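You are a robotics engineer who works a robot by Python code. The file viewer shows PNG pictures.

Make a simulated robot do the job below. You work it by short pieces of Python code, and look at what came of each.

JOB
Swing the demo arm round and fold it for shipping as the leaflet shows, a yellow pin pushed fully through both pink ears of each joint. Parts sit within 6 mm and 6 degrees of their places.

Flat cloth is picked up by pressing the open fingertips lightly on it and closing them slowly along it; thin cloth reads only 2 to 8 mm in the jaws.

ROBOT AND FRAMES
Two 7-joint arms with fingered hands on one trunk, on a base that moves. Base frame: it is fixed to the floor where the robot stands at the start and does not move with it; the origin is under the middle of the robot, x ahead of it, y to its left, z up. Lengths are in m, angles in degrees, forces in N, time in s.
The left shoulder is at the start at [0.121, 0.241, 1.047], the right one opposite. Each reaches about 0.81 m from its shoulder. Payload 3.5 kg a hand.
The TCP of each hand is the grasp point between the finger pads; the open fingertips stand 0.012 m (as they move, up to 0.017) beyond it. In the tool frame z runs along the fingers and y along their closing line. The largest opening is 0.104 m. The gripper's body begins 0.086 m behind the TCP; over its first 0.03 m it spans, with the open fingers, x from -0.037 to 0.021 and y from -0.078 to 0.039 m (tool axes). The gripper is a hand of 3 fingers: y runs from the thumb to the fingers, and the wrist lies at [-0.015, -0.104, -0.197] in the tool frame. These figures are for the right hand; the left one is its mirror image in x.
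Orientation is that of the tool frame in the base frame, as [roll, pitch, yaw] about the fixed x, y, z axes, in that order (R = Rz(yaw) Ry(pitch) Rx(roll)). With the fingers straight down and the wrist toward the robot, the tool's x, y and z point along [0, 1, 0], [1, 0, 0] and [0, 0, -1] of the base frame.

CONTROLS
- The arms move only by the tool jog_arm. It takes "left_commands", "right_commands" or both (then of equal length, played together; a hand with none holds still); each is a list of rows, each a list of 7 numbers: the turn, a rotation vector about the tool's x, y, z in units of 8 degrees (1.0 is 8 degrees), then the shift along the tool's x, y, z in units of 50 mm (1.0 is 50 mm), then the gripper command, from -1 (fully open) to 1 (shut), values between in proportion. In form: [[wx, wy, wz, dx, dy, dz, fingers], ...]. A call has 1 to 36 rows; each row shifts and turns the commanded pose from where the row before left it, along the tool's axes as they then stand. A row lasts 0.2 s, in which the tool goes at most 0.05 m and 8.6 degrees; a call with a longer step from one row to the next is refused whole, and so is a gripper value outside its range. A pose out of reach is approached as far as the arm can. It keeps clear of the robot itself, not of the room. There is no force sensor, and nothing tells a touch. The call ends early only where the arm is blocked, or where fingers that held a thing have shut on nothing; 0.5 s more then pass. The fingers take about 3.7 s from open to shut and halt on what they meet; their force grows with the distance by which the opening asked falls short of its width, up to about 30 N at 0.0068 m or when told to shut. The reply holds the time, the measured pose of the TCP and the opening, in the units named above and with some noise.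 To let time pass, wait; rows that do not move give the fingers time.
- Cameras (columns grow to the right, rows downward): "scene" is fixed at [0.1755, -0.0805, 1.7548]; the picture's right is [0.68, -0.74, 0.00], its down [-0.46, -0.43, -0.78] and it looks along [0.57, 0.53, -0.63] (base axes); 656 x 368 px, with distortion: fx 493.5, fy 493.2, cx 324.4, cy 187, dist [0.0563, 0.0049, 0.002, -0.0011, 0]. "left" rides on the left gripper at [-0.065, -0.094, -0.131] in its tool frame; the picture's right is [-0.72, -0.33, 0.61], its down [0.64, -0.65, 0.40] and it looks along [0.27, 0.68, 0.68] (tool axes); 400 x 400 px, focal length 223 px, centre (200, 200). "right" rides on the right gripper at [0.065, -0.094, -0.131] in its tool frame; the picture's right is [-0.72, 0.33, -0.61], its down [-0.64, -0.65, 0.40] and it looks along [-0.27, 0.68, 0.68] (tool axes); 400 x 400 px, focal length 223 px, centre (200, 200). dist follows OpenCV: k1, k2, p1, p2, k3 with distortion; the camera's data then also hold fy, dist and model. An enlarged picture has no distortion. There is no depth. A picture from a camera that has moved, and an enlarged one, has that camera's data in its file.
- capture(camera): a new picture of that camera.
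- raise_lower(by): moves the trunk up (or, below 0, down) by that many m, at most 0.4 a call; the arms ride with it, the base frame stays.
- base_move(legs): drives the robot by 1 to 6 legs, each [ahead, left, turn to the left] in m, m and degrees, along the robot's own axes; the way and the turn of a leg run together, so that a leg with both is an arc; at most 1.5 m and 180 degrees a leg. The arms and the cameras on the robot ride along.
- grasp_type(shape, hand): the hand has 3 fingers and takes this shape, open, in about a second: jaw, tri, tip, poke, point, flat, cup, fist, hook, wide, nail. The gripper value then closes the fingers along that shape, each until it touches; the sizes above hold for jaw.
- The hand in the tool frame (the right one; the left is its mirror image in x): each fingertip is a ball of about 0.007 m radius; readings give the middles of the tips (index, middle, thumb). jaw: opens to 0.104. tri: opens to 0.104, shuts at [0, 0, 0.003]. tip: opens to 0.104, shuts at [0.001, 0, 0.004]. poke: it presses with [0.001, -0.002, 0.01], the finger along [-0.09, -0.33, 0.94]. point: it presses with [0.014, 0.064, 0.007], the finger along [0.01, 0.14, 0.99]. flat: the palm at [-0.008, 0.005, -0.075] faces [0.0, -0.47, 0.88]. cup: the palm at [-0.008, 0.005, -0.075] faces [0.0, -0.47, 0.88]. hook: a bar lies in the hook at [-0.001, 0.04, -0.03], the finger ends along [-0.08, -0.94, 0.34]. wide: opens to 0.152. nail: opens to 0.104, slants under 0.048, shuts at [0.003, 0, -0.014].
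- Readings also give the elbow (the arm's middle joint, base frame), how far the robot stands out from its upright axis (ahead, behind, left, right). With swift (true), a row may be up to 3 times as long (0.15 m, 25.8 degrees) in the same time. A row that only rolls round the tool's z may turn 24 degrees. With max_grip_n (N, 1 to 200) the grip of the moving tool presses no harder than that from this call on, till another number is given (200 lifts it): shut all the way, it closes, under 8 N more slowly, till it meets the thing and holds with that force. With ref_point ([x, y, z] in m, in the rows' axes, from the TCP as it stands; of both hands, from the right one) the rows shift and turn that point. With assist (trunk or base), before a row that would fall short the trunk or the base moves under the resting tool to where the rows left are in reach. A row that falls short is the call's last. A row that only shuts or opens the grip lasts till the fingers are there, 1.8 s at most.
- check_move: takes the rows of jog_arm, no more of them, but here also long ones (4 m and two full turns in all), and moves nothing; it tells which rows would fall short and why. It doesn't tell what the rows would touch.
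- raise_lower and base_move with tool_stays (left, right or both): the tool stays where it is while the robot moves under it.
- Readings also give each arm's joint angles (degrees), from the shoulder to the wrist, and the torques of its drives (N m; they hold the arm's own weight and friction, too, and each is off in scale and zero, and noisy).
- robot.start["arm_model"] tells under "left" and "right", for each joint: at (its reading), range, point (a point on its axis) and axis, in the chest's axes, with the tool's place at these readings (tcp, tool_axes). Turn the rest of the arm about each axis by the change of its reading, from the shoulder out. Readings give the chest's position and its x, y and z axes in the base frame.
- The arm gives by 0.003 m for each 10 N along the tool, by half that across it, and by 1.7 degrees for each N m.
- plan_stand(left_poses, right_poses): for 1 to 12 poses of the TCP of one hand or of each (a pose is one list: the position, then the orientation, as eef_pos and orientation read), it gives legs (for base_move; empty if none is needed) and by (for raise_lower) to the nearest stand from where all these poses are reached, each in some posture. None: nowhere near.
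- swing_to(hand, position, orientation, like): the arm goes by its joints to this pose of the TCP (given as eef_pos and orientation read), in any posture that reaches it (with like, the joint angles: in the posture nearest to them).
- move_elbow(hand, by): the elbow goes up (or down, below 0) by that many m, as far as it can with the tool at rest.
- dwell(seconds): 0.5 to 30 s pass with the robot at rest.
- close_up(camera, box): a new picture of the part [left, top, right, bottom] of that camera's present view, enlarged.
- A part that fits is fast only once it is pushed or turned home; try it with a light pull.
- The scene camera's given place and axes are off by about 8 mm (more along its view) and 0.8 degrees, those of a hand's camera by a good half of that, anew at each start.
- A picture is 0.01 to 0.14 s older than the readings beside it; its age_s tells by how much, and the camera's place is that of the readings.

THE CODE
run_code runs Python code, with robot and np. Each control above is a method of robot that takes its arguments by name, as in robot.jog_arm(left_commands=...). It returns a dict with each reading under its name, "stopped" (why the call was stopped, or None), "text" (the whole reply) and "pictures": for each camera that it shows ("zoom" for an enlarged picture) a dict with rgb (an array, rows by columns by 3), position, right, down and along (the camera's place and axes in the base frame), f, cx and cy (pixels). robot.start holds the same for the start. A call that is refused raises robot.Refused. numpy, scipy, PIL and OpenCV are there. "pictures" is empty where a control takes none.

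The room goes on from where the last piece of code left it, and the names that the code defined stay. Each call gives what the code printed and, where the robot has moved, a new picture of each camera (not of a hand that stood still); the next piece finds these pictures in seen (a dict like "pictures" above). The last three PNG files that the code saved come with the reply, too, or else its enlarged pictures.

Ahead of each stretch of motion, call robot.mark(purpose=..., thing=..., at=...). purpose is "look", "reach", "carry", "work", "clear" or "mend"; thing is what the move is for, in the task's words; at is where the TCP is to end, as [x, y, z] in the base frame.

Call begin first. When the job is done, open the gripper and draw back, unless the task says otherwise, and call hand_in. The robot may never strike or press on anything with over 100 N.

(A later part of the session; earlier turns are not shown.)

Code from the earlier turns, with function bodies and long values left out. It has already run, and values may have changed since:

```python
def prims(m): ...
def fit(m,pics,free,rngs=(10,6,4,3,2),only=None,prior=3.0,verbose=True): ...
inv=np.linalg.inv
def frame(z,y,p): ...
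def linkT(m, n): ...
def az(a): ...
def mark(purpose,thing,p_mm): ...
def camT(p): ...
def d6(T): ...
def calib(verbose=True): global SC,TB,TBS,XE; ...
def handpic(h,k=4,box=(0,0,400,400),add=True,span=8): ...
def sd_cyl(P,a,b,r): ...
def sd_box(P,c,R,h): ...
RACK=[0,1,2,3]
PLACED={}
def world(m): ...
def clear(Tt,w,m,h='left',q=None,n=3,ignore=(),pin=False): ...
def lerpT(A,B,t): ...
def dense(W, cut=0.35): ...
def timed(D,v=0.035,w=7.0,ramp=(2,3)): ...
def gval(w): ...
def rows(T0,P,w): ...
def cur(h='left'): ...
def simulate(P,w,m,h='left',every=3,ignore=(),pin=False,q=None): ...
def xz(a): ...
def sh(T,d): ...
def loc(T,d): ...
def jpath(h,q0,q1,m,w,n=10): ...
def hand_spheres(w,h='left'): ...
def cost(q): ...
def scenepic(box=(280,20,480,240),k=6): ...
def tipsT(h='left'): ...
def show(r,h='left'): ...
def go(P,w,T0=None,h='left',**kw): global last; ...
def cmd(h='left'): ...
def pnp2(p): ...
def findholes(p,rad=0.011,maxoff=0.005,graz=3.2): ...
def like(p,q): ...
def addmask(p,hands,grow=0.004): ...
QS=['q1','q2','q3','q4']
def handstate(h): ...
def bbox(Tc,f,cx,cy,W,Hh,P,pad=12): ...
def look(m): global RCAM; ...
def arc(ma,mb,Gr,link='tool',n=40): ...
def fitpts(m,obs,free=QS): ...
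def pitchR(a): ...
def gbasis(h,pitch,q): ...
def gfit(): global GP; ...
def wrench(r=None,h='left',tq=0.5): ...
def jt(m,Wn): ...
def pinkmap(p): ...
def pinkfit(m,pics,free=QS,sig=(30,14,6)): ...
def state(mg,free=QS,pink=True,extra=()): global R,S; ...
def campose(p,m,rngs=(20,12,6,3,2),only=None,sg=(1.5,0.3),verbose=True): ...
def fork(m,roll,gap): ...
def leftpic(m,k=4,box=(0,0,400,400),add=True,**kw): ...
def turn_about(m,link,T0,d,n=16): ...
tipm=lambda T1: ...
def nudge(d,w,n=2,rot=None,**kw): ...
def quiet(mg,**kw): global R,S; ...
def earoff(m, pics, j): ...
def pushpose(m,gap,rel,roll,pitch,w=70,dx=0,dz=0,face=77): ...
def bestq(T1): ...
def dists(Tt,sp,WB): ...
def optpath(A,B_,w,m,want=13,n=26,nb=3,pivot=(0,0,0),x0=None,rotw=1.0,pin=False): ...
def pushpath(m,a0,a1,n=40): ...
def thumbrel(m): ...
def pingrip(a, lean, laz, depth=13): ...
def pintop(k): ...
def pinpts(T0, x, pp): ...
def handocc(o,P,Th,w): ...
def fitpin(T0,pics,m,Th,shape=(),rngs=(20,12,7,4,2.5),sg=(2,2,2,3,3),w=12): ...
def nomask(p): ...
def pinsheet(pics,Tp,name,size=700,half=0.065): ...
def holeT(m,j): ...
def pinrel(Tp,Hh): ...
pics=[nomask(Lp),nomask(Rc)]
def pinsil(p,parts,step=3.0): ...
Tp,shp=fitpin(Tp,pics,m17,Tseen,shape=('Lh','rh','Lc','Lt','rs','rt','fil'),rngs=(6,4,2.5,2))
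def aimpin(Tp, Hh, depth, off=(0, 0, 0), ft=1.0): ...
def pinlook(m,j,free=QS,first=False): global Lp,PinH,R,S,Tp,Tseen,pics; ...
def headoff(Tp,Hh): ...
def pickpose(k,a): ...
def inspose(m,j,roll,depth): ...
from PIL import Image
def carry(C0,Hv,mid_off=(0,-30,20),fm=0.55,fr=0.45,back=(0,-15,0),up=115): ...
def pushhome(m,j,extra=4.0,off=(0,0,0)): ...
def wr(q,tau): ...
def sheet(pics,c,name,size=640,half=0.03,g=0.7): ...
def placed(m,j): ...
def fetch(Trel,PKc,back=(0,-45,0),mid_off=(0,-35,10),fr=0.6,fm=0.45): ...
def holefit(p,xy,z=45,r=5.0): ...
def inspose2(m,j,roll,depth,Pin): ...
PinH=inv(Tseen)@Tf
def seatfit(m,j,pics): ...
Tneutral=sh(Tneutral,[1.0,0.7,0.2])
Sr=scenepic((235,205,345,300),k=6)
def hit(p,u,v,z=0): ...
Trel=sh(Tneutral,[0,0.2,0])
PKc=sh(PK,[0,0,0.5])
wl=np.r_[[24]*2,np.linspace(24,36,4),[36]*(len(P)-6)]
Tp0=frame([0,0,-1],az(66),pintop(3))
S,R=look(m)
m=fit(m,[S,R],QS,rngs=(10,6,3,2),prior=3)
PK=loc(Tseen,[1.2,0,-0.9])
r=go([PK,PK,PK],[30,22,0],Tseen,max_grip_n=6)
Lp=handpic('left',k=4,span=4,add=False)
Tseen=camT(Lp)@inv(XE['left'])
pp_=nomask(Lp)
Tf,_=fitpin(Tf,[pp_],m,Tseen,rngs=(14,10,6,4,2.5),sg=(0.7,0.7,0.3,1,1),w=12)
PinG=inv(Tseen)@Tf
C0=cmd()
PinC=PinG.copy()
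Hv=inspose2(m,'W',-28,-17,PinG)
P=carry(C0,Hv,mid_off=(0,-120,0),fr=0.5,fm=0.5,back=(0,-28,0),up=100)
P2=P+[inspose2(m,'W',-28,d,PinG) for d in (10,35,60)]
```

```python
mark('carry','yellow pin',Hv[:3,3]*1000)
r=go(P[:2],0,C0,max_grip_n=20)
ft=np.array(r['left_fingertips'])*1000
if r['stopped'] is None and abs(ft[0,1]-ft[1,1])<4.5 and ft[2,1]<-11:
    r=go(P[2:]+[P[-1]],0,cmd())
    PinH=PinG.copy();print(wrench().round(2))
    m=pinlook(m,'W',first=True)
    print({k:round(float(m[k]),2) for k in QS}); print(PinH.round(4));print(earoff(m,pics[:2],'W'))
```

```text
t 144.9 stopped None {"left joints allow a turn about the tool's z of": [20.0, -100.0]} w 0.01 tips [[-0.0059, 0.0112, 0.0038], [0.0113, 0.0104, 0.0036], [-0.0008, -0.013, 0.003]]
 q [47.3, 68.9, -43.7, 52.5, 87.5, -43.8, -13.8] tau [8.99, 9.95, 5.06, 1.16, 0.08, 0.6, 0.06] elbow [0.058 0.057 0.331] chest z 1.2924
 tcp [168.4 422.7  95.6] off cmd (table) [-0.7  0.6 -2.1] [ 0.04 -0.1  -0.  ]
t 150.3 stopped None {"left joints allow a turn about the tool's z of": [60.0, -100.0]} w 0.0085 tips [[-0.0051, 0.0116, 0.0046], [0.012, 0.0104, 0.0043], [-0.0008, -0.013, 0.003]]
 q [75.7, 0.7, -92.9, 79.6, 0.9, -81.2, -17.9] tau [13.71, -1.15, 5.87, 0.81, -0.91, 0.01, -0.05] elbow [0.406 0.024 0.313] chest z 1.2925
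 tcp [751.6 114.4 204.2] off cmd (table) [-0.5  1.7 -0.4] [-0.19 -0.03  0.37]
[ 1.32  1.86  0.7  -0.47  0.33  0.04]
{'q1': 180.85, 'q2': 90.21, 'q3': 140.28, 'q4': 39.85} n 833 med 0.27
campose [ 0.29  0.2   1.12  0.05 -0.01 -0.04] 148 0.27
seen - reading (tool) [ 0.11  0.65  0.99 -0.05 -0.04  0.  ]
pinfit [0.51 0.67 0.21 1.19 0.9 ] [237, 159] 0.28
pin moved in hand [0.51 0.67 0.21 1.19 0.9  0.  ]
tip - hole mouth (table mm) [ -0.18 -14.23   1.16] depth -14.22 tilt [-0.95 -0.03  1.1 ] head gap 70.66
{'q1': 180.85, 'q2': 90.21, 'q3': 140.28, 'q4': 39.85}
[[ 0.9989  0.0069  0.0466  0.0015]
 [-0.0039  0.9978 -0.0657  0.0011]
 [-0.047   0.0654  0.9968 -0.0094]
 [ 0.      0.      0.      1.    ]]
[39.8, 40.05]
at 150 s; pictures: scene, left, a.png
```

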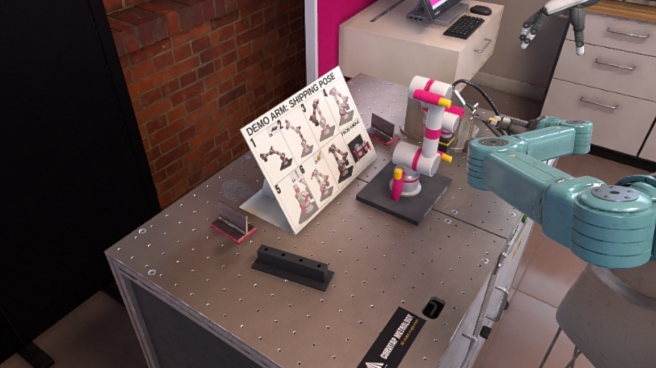

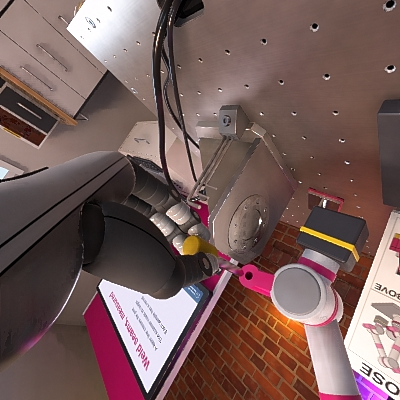

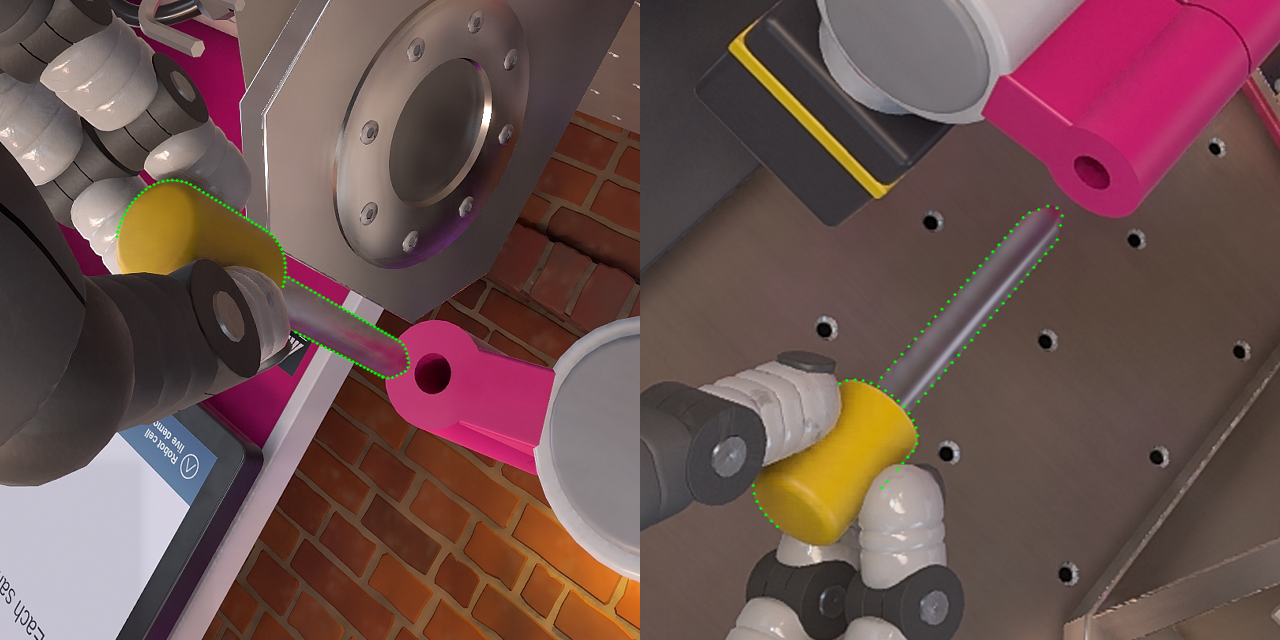

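```python
Hh=holeT(m,'W');W0=wrench();C0=cmd()
P=[aimpin(Tp,Hh,d)@C0 for d in (-11,-6,-2,2,7,13,19,23)]
mark('work','yellow pin',P[-1][:3,3]*1000)
r=go(P,0,C0)
print((wrench()-W0).round(2))
m=pinlook(m,'W');print({k:round(float(m[k]),2) for k in QS},headoff(Tp,holeT(m,'W')).round(2));print(earoff(m,pics[:2],'W'))
```

```text
t 152.2 stopped None {"left joints allow a turn about the tool's z of": [60.0, -100.0]} w 0.0086 tips [[-0.0062, 0.0108, 0.0035], [0.012, 0.0104, 0.0043], [0.0019, -0.0128, 0.0041]]
 q [76.5, 4.0, -91.6, 77.2, 2.2, -74.6, -19.6] tau [14.98, -1.03, 5.77, 0.82, -0.79, 0.2, -0.06] elbow [0.394 0.036 0.317] chest z 1.2925
 tcp [751.1 150.4 203.9] off cmd (table) [ 0.5  0.5 -1. ] [0.15 0.02 0.22]
[ 0.74  0.4   0.48 -0.23  0.13 -0.07]
{'q1': 180.86, 'q2': 90.2, 'q3': 140.3, 'q4': 39.87} n 827 med 0.26
campose [ 0.01  0.26 -0.02  0.07  0.05  0.04] 115 0.29
seen - reading (tool) [-0.05 -0.07  0.12 -0.01 -0.03  0.09]
pinfit [ 0.76  0.19  0.4  -0.11 -0.85] [164, 109, 87] 0.27
pin moved in hand [ 0.76  0.19  0.4  -0.11 -0.85  0.  ]
tip - hole mouth (table mm) [ 0.1  21.35 -0.34] depth 21.34 tilt [-0.17 -0.   -0.43] head gap 35.11
{'q1': 180.86, 'q2': 90.2, 'q3': 140.3, 'q4': 39.87} [0.62 0.01 0.16]
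[39.8, 40.01]
at 152 s; pictures: scene, left, a.png
```

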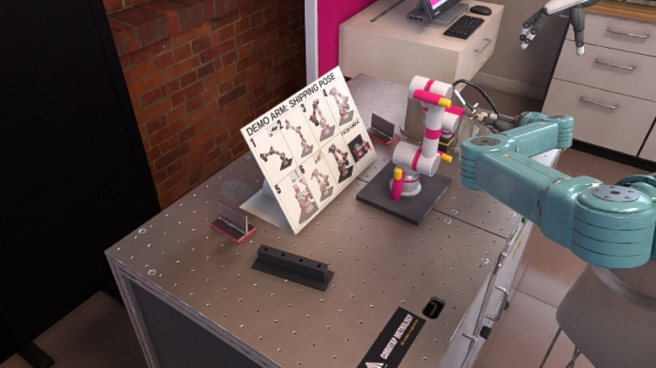

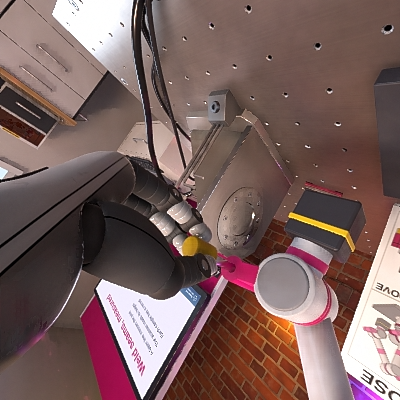

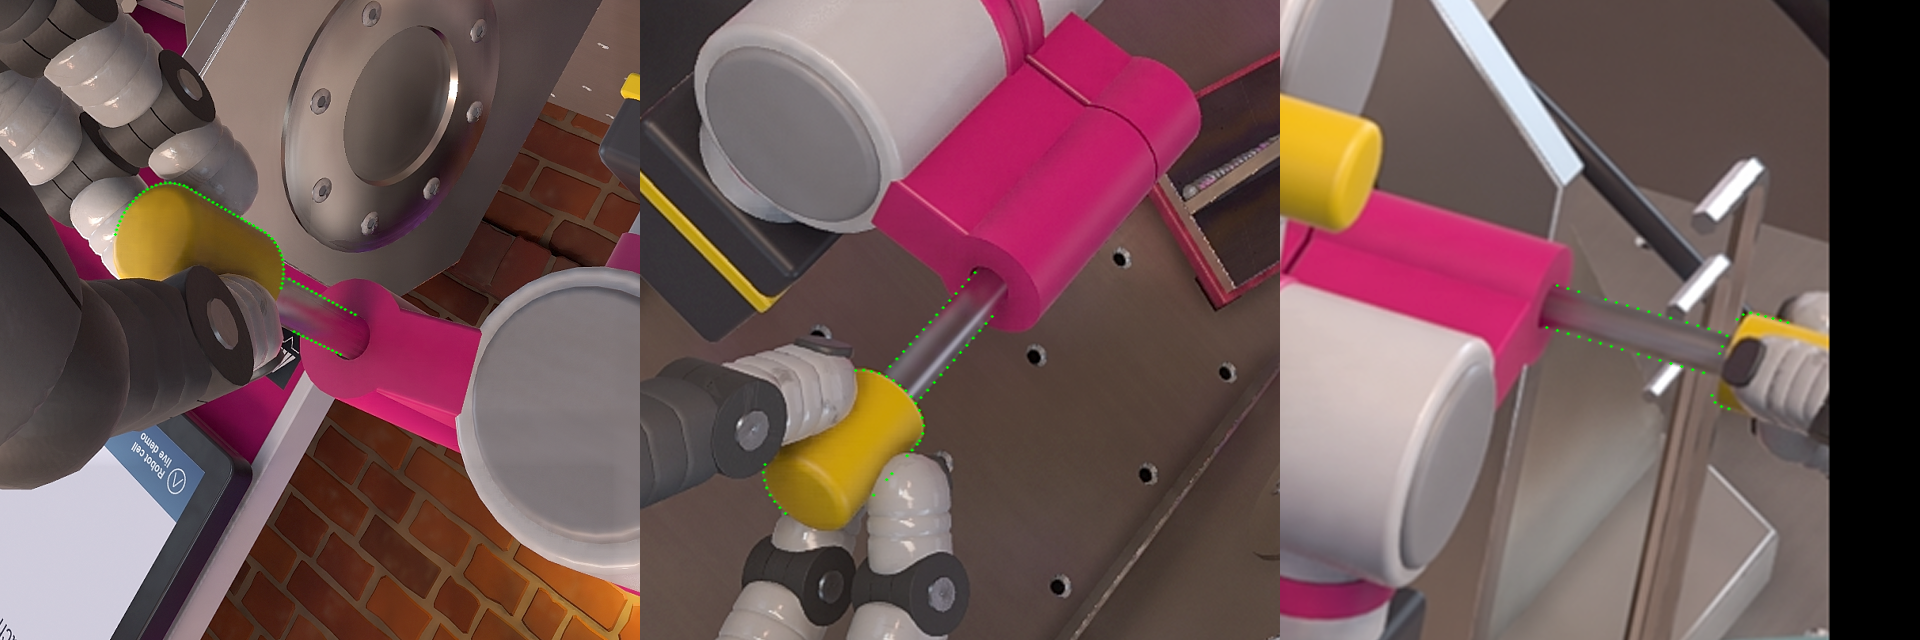

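```python
r=pushhome(m,'W',extra=4.0)
print((wrench()-W0).round(2))
m=pinlook(m,'W');print({k:round(float(m[k]),2) for k in QS},headoff(Tp,holeT(m,'W')).round(2));print(earoff(m,pics[:2],'W'))
```

```text
t 154.3 stopped None {"left joints allow a turn about the tool's z of": [60.0, -90.0]} w 0.0094 tips [[-0.0062, 0.0108, 0.0035], [0.0108, 0.01, 0.0043], [-0.0006, -0.0128, 0.003]]
 q [77.1, 5.8, -90.7, 72.8, 3.0, -68.3, -21.0] tau [16.3, 1.23, 5.95, -0.32, -1.28, -0.3, -0.11] elbow [0.39  0.043 0.323] chest z 1.2925
 tcp [750.8 188.3 205.7] off cmd (table) [ 1.2 -0.8  1. ] [0.1  0.01 0.13]
[-1.17  3.05  1.22 -0.03 -0.06 -0.21]
{'q1': 181.11, 'q2': 90.2, 'q3': 140.34, 'q4': 40.05} n 748 med 0.25
campose [ 0.58 -0.85 -0.22  0.04 -0.11  0.1 ] 80 0.27
seen - reading (tool) [-0.81  0.44 -0.4  -0.07  0.12  0.05]
pinfit [-0.81 -0.09 -0.11 -0.04 -0.51] [101, 36, 17] 0.24
pin moved in hand [-0.81 -0.09 -0.11 -0.04 -0.51 -0.  ]
tip - hole mouth (table mm) [-0.9  57.79 -0.42] depth 57.8 tilt [ 0.09 -0.   -0.84] head gap -1.35
{'q1': 181.11, 'q2': 90.2, 'q3': 140.34, 'q4': 40.05} [0.11 0.   0.56]
[39.87, 40.15]
at 154 s; pictures: scene, left, a.png
```

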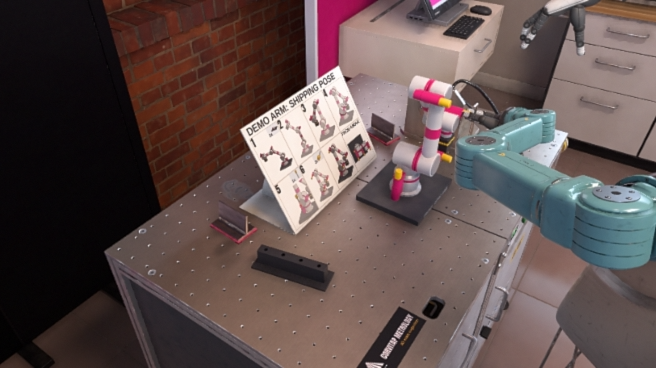

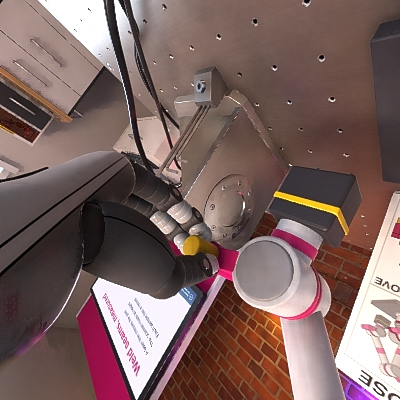

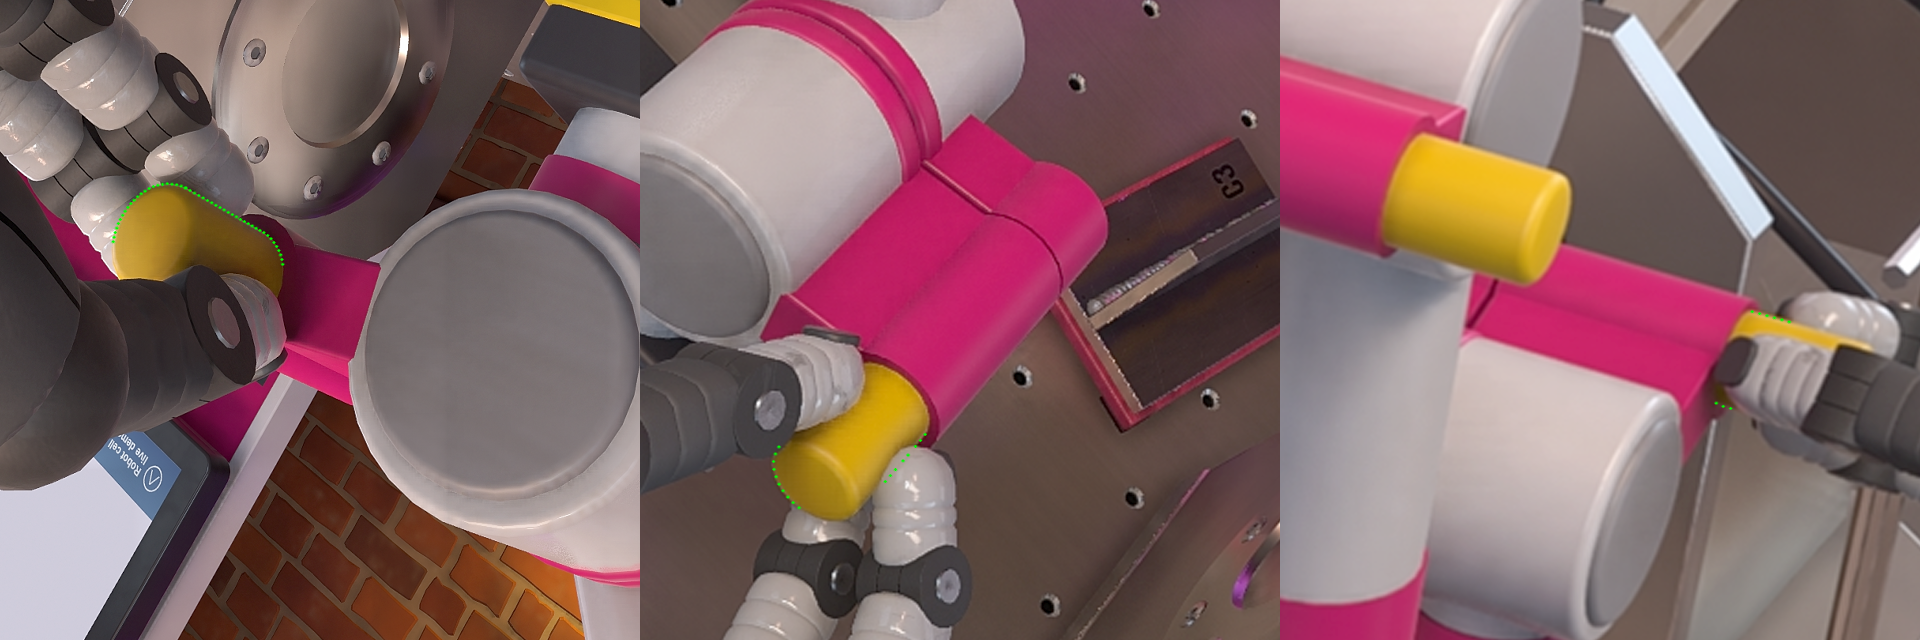

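```python
mn=dict(m);mn.update(q1=180,q2=90,q3=140,q4=40)
for j in 'BSEW':
    a,b=holeT(m,j),holeT(mn,j)
    print(j,[np.round(np.linalg.norm((a-b)@[0,0,z,1])*1000,2) for z in (-0.024,0,0.058)])
for n in ('turret','upper','fore','tool'):
    a,b=linkT(m,n),linkT(mn,n);print(n,d6(inv(b)@a))
print(np.linalg.norm(prims(m)[1]['box'][0]-prims(mn)[1]['box'][0])*1000)
PLACED['pinW']=placed(m,'W')
ax=holeT(m,'W')[:3,2]
Trel=sh(cmd(),[0.3,-0.5,-0.3])
Tend=sh(Trel,ax*-120+[0,0,15])
P=timed(dense([Trel,sh(Trel,ax*-55),Tend],0.4),v=0.035,ramp=(3,3));print(len(P))
wl=np.r_[[26]*2,np.linspace(34,70,len(P)-2)]
q=simulate(P,wl,m,every=1)
print(robot.check_move(left_commands=rows(cmd(),[Trel]+P,np.r_[26,wl]))['text'])
```

```text
B [np.float64(1.16), np.float64(1.16), np.float64(1.16)]
S [np.float64(2.13), np.float64(1.72), np.float64(0.98)]
E [np.float64(2.8), np.float64(2.37), np.float64(1.4)]
W [np.float64(3.67), np.float64(3.5), np.float64(3.34)]
turret [0.   0.   0.   0.   0.   1.11]
upper [ 0.    0.    0.    1.11 -0.2  -0.  ]
fore [ 0.45 -0.01 -0.54 -0.85 -0.54 -0.71]
tool [ 1.02 -2.1   0.54 -1.11 -0.59  0.01]
2.3418886245220754
7
0 [750. 181. 204.] [ 77   6 -91  74   3 -69 -21] e0.0 el [0.39 0.04 0.32] [(4.1, 'pinW', 'indextip'), (9.7, 'hW1', 'thumbtip')]
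1 [750. 166. 204.] [ 76   5 -91  76   2 -72 -21] e0.0 el [0.39 0.04 0.32] [(8.2, 'pinW', 'thumbtip'), (23.8, 'hW1', 'thumbtip')]
2 [751. 143. 205.] [ 76   4 -91  79   2 -76 -20] e0.0 el [0.4  0.03 0.32] [(28.2, 'pinW', 'thumbtip'), (45.8, 'hW1', 'thumbtip')]
3 [751. 113. 209.] [ 75   2 -91  82   1 -81 -20] e0.0 el [0.4  0.03 0.31] [(58.0, 'pinW', 'thumbtip'), (75.7, 'hW1', 'thumbtip')]
4 [752.  91. 214.] [ 75   0 -91  83   1 -84 -20] e0.0 el [0.41 0.02 0.31] [(81.2, 'pinW', 'thumbtip'), (98.1, 'hW1', 'thumbtip')]
5 [752.  76. 218.] [ 75  -1 -91  85   1 -87 -20] e0.0 el [0.41 0.02 0.31] [(97.1, 'pinW', 'thumbtip'), (113.1, 'hW1', 'thumbtip')]
6 [752.  69. 219.] [ 75  -2 -90  85   1 -88 -20] e0.0 el [0.42 0.01 0.31] [(105.6, 'pinW', 'indextip'), (120.4, 'posit', 'middletip')]
every row is in reach
left fingertips at the last pose, as now bent (base frame): [[1.315, 0.309, 1.09], [1.323, 0.312, 1.105], [1.298, 0.308, 1.106]]
at 154 s; pictures: scene
```

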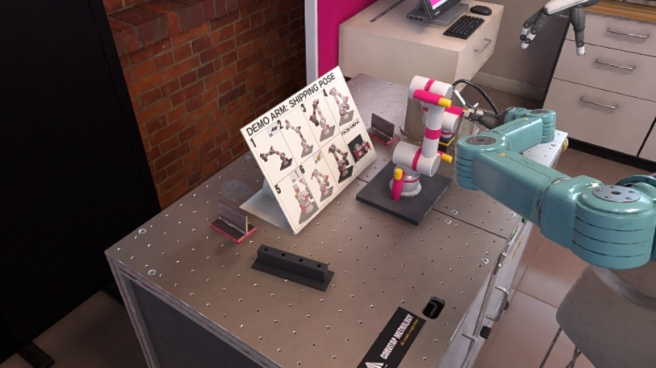

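```python
wl=np.r_[[26]*2,[104]*(len(P)-2)]
mark('clear','yellow pin',Tend[:3,3]*1000)
r=go([cmd()]+P,np.r_[26,wl],cmd())
S,R=look(m);m=fit(m,[S,R],QS,rngs=(10,6,3,2),prior=3)
Lp=leftpic(m,k=4,add=False)
ps=[nomask(S),nomask(R)]
for j in 'BSEW': print(j,end=' ');Tf=seatfit(m,j,ps)
Image.fromarray(R['rgb'][300:1450,350:1350]).save('a.png')
Image.fromarray(S['rgb']).save('b.png')
Sl=scenepic((265,110,385,235),k=6);Image.fromarray(Sl['rgb']).resize((1440,1500),Image.BICUBIC).save('c.png')
```

```text
t 157.1 stopped None {"left joints allow a turn about the tool's z of": [60.0, -100.0]} w 0.098 tips [[-0.0058, 0.0582, 0.0032], [0.0113, 0.059, 0.0042], [-0.0006, -0.0587, 0.0026]]
 q [76.0, -1.8, -91.9, 84.9, 1.9, -88.0, -18.8] tau [13.72, -2.08, 5.73, 1.21, -0.83, -0.11, -0.05] elbow [0.418 0.015 0.321] chest z 1.2936
 tcp [750.7  72.2 220.3] off cmd (table) [-1.5  3.6  0.8] [ 0.06 -0.09  0.24]
{'q1': 181.18, 'q2': 90.21, 'q3': 140.36, 'q4': 39.93} n 792 med 0.27
campose [-0.05 -0.14  1.26  0.16  0.05  0.17] 131 0.21
seen - reading (tool) [-0.03  1.34  0.68 -0.04  0.03  0.24]
B pinfit [-0.75  0.49 -0.36  0.4   1.38] [99, 120] 0.24
tip - hole mouth (table mm) [ -0.09   1.23 -57.46] depth 57.46 tilt [-0.4   1.38  0.02] head gap -1.03
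S pinfit [-0.48 -0.24 -0.19 -0.13 -0.11] [93, 96] 0.24
tip - hole mouth (table mm) [-1.24 57.65 -0.65] depth 57.66 tilt [ 0.13  0.   -0.11] head gap -1.21
E pinfit [-0.5  -0.19  0.    0.01  0.14] [92, 96] 0.26
tip - hole mouth (table mm) [-1.39 57.84 -0.3 ] depth 57.85 tilt [-0.01 -0.    0.14] head gap -1.4
W pinfit [-0.09 -0.42 -0.29 -0.08 -0.  ] [95, 104] 0.24
tip - hole mouth (table mm) [-1.49 57.54 -0.09] depth 57.56 tilt [ 0.08  0.   -0.  ] head gap -1.11
at 157 s; pictures: scene, left, a.png, b.png, c.png
```

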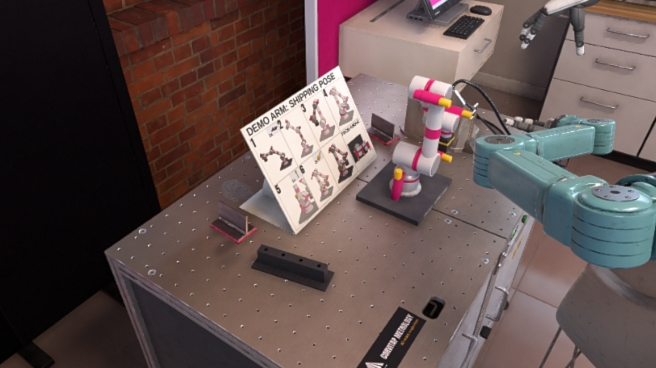

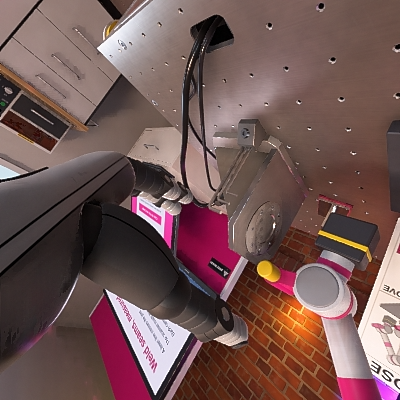

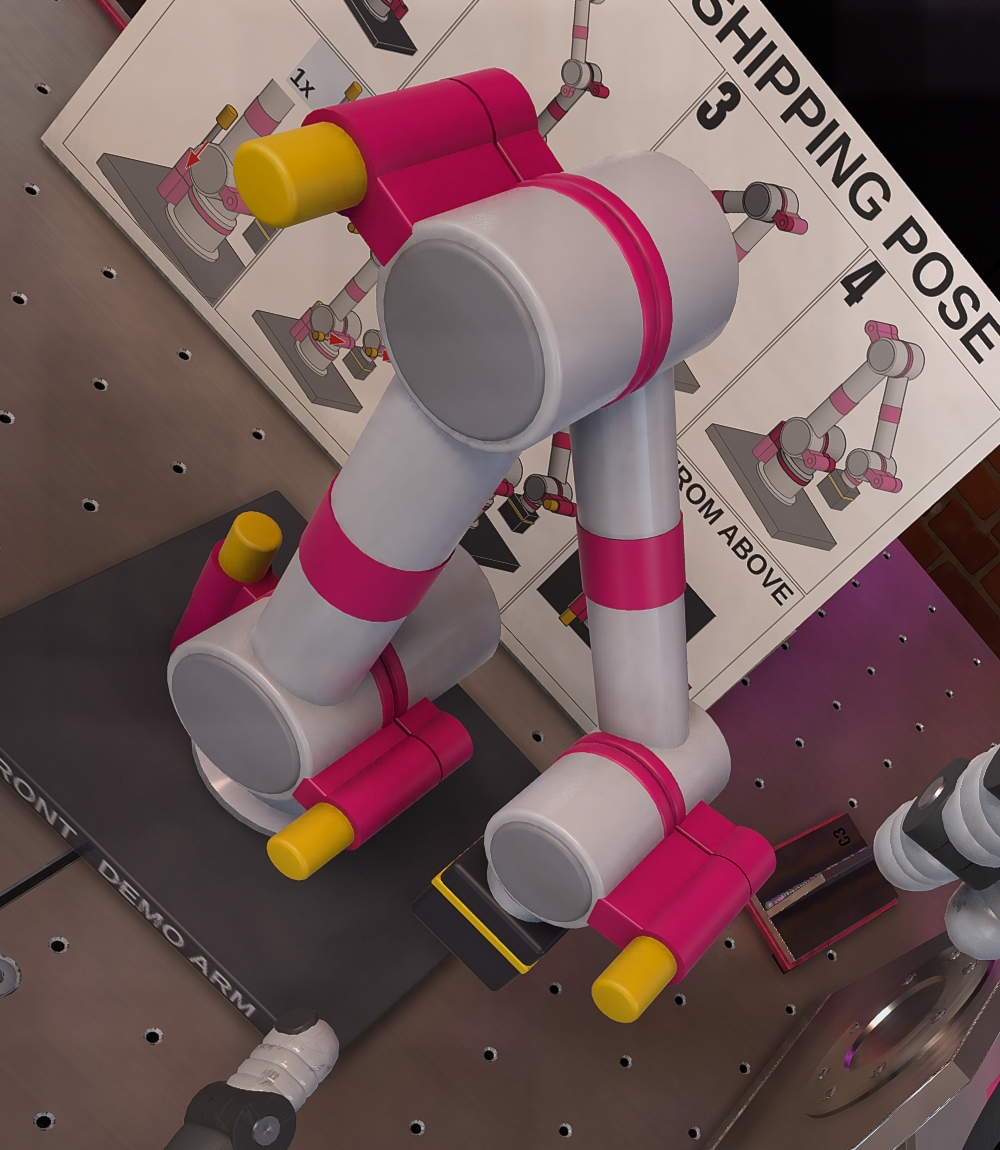

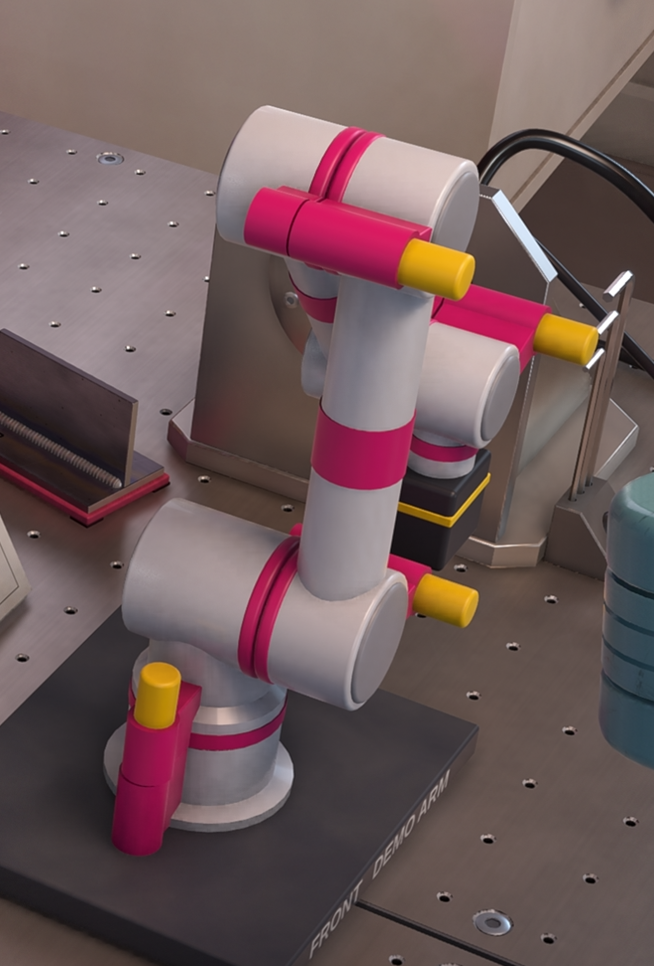

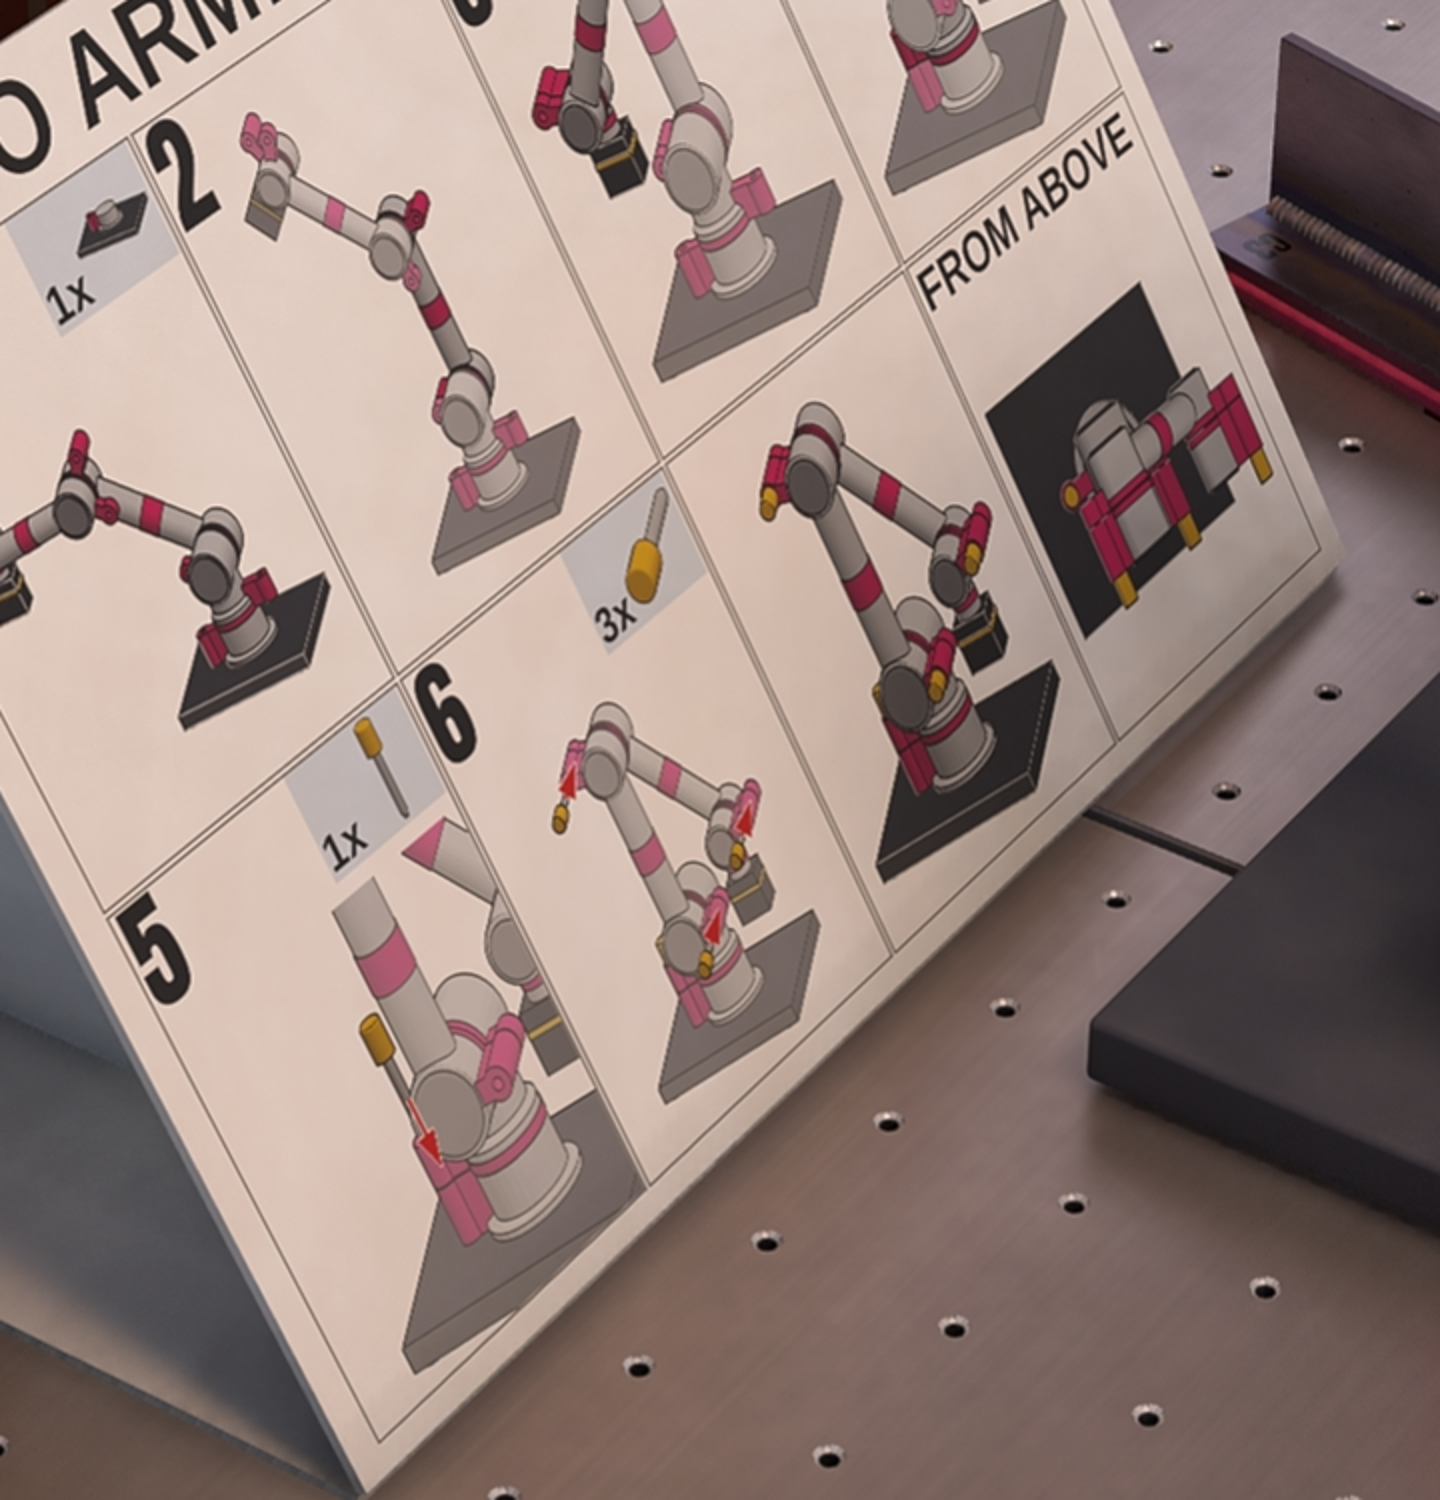

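Request:
hand_in()

```text
Handed in.
```

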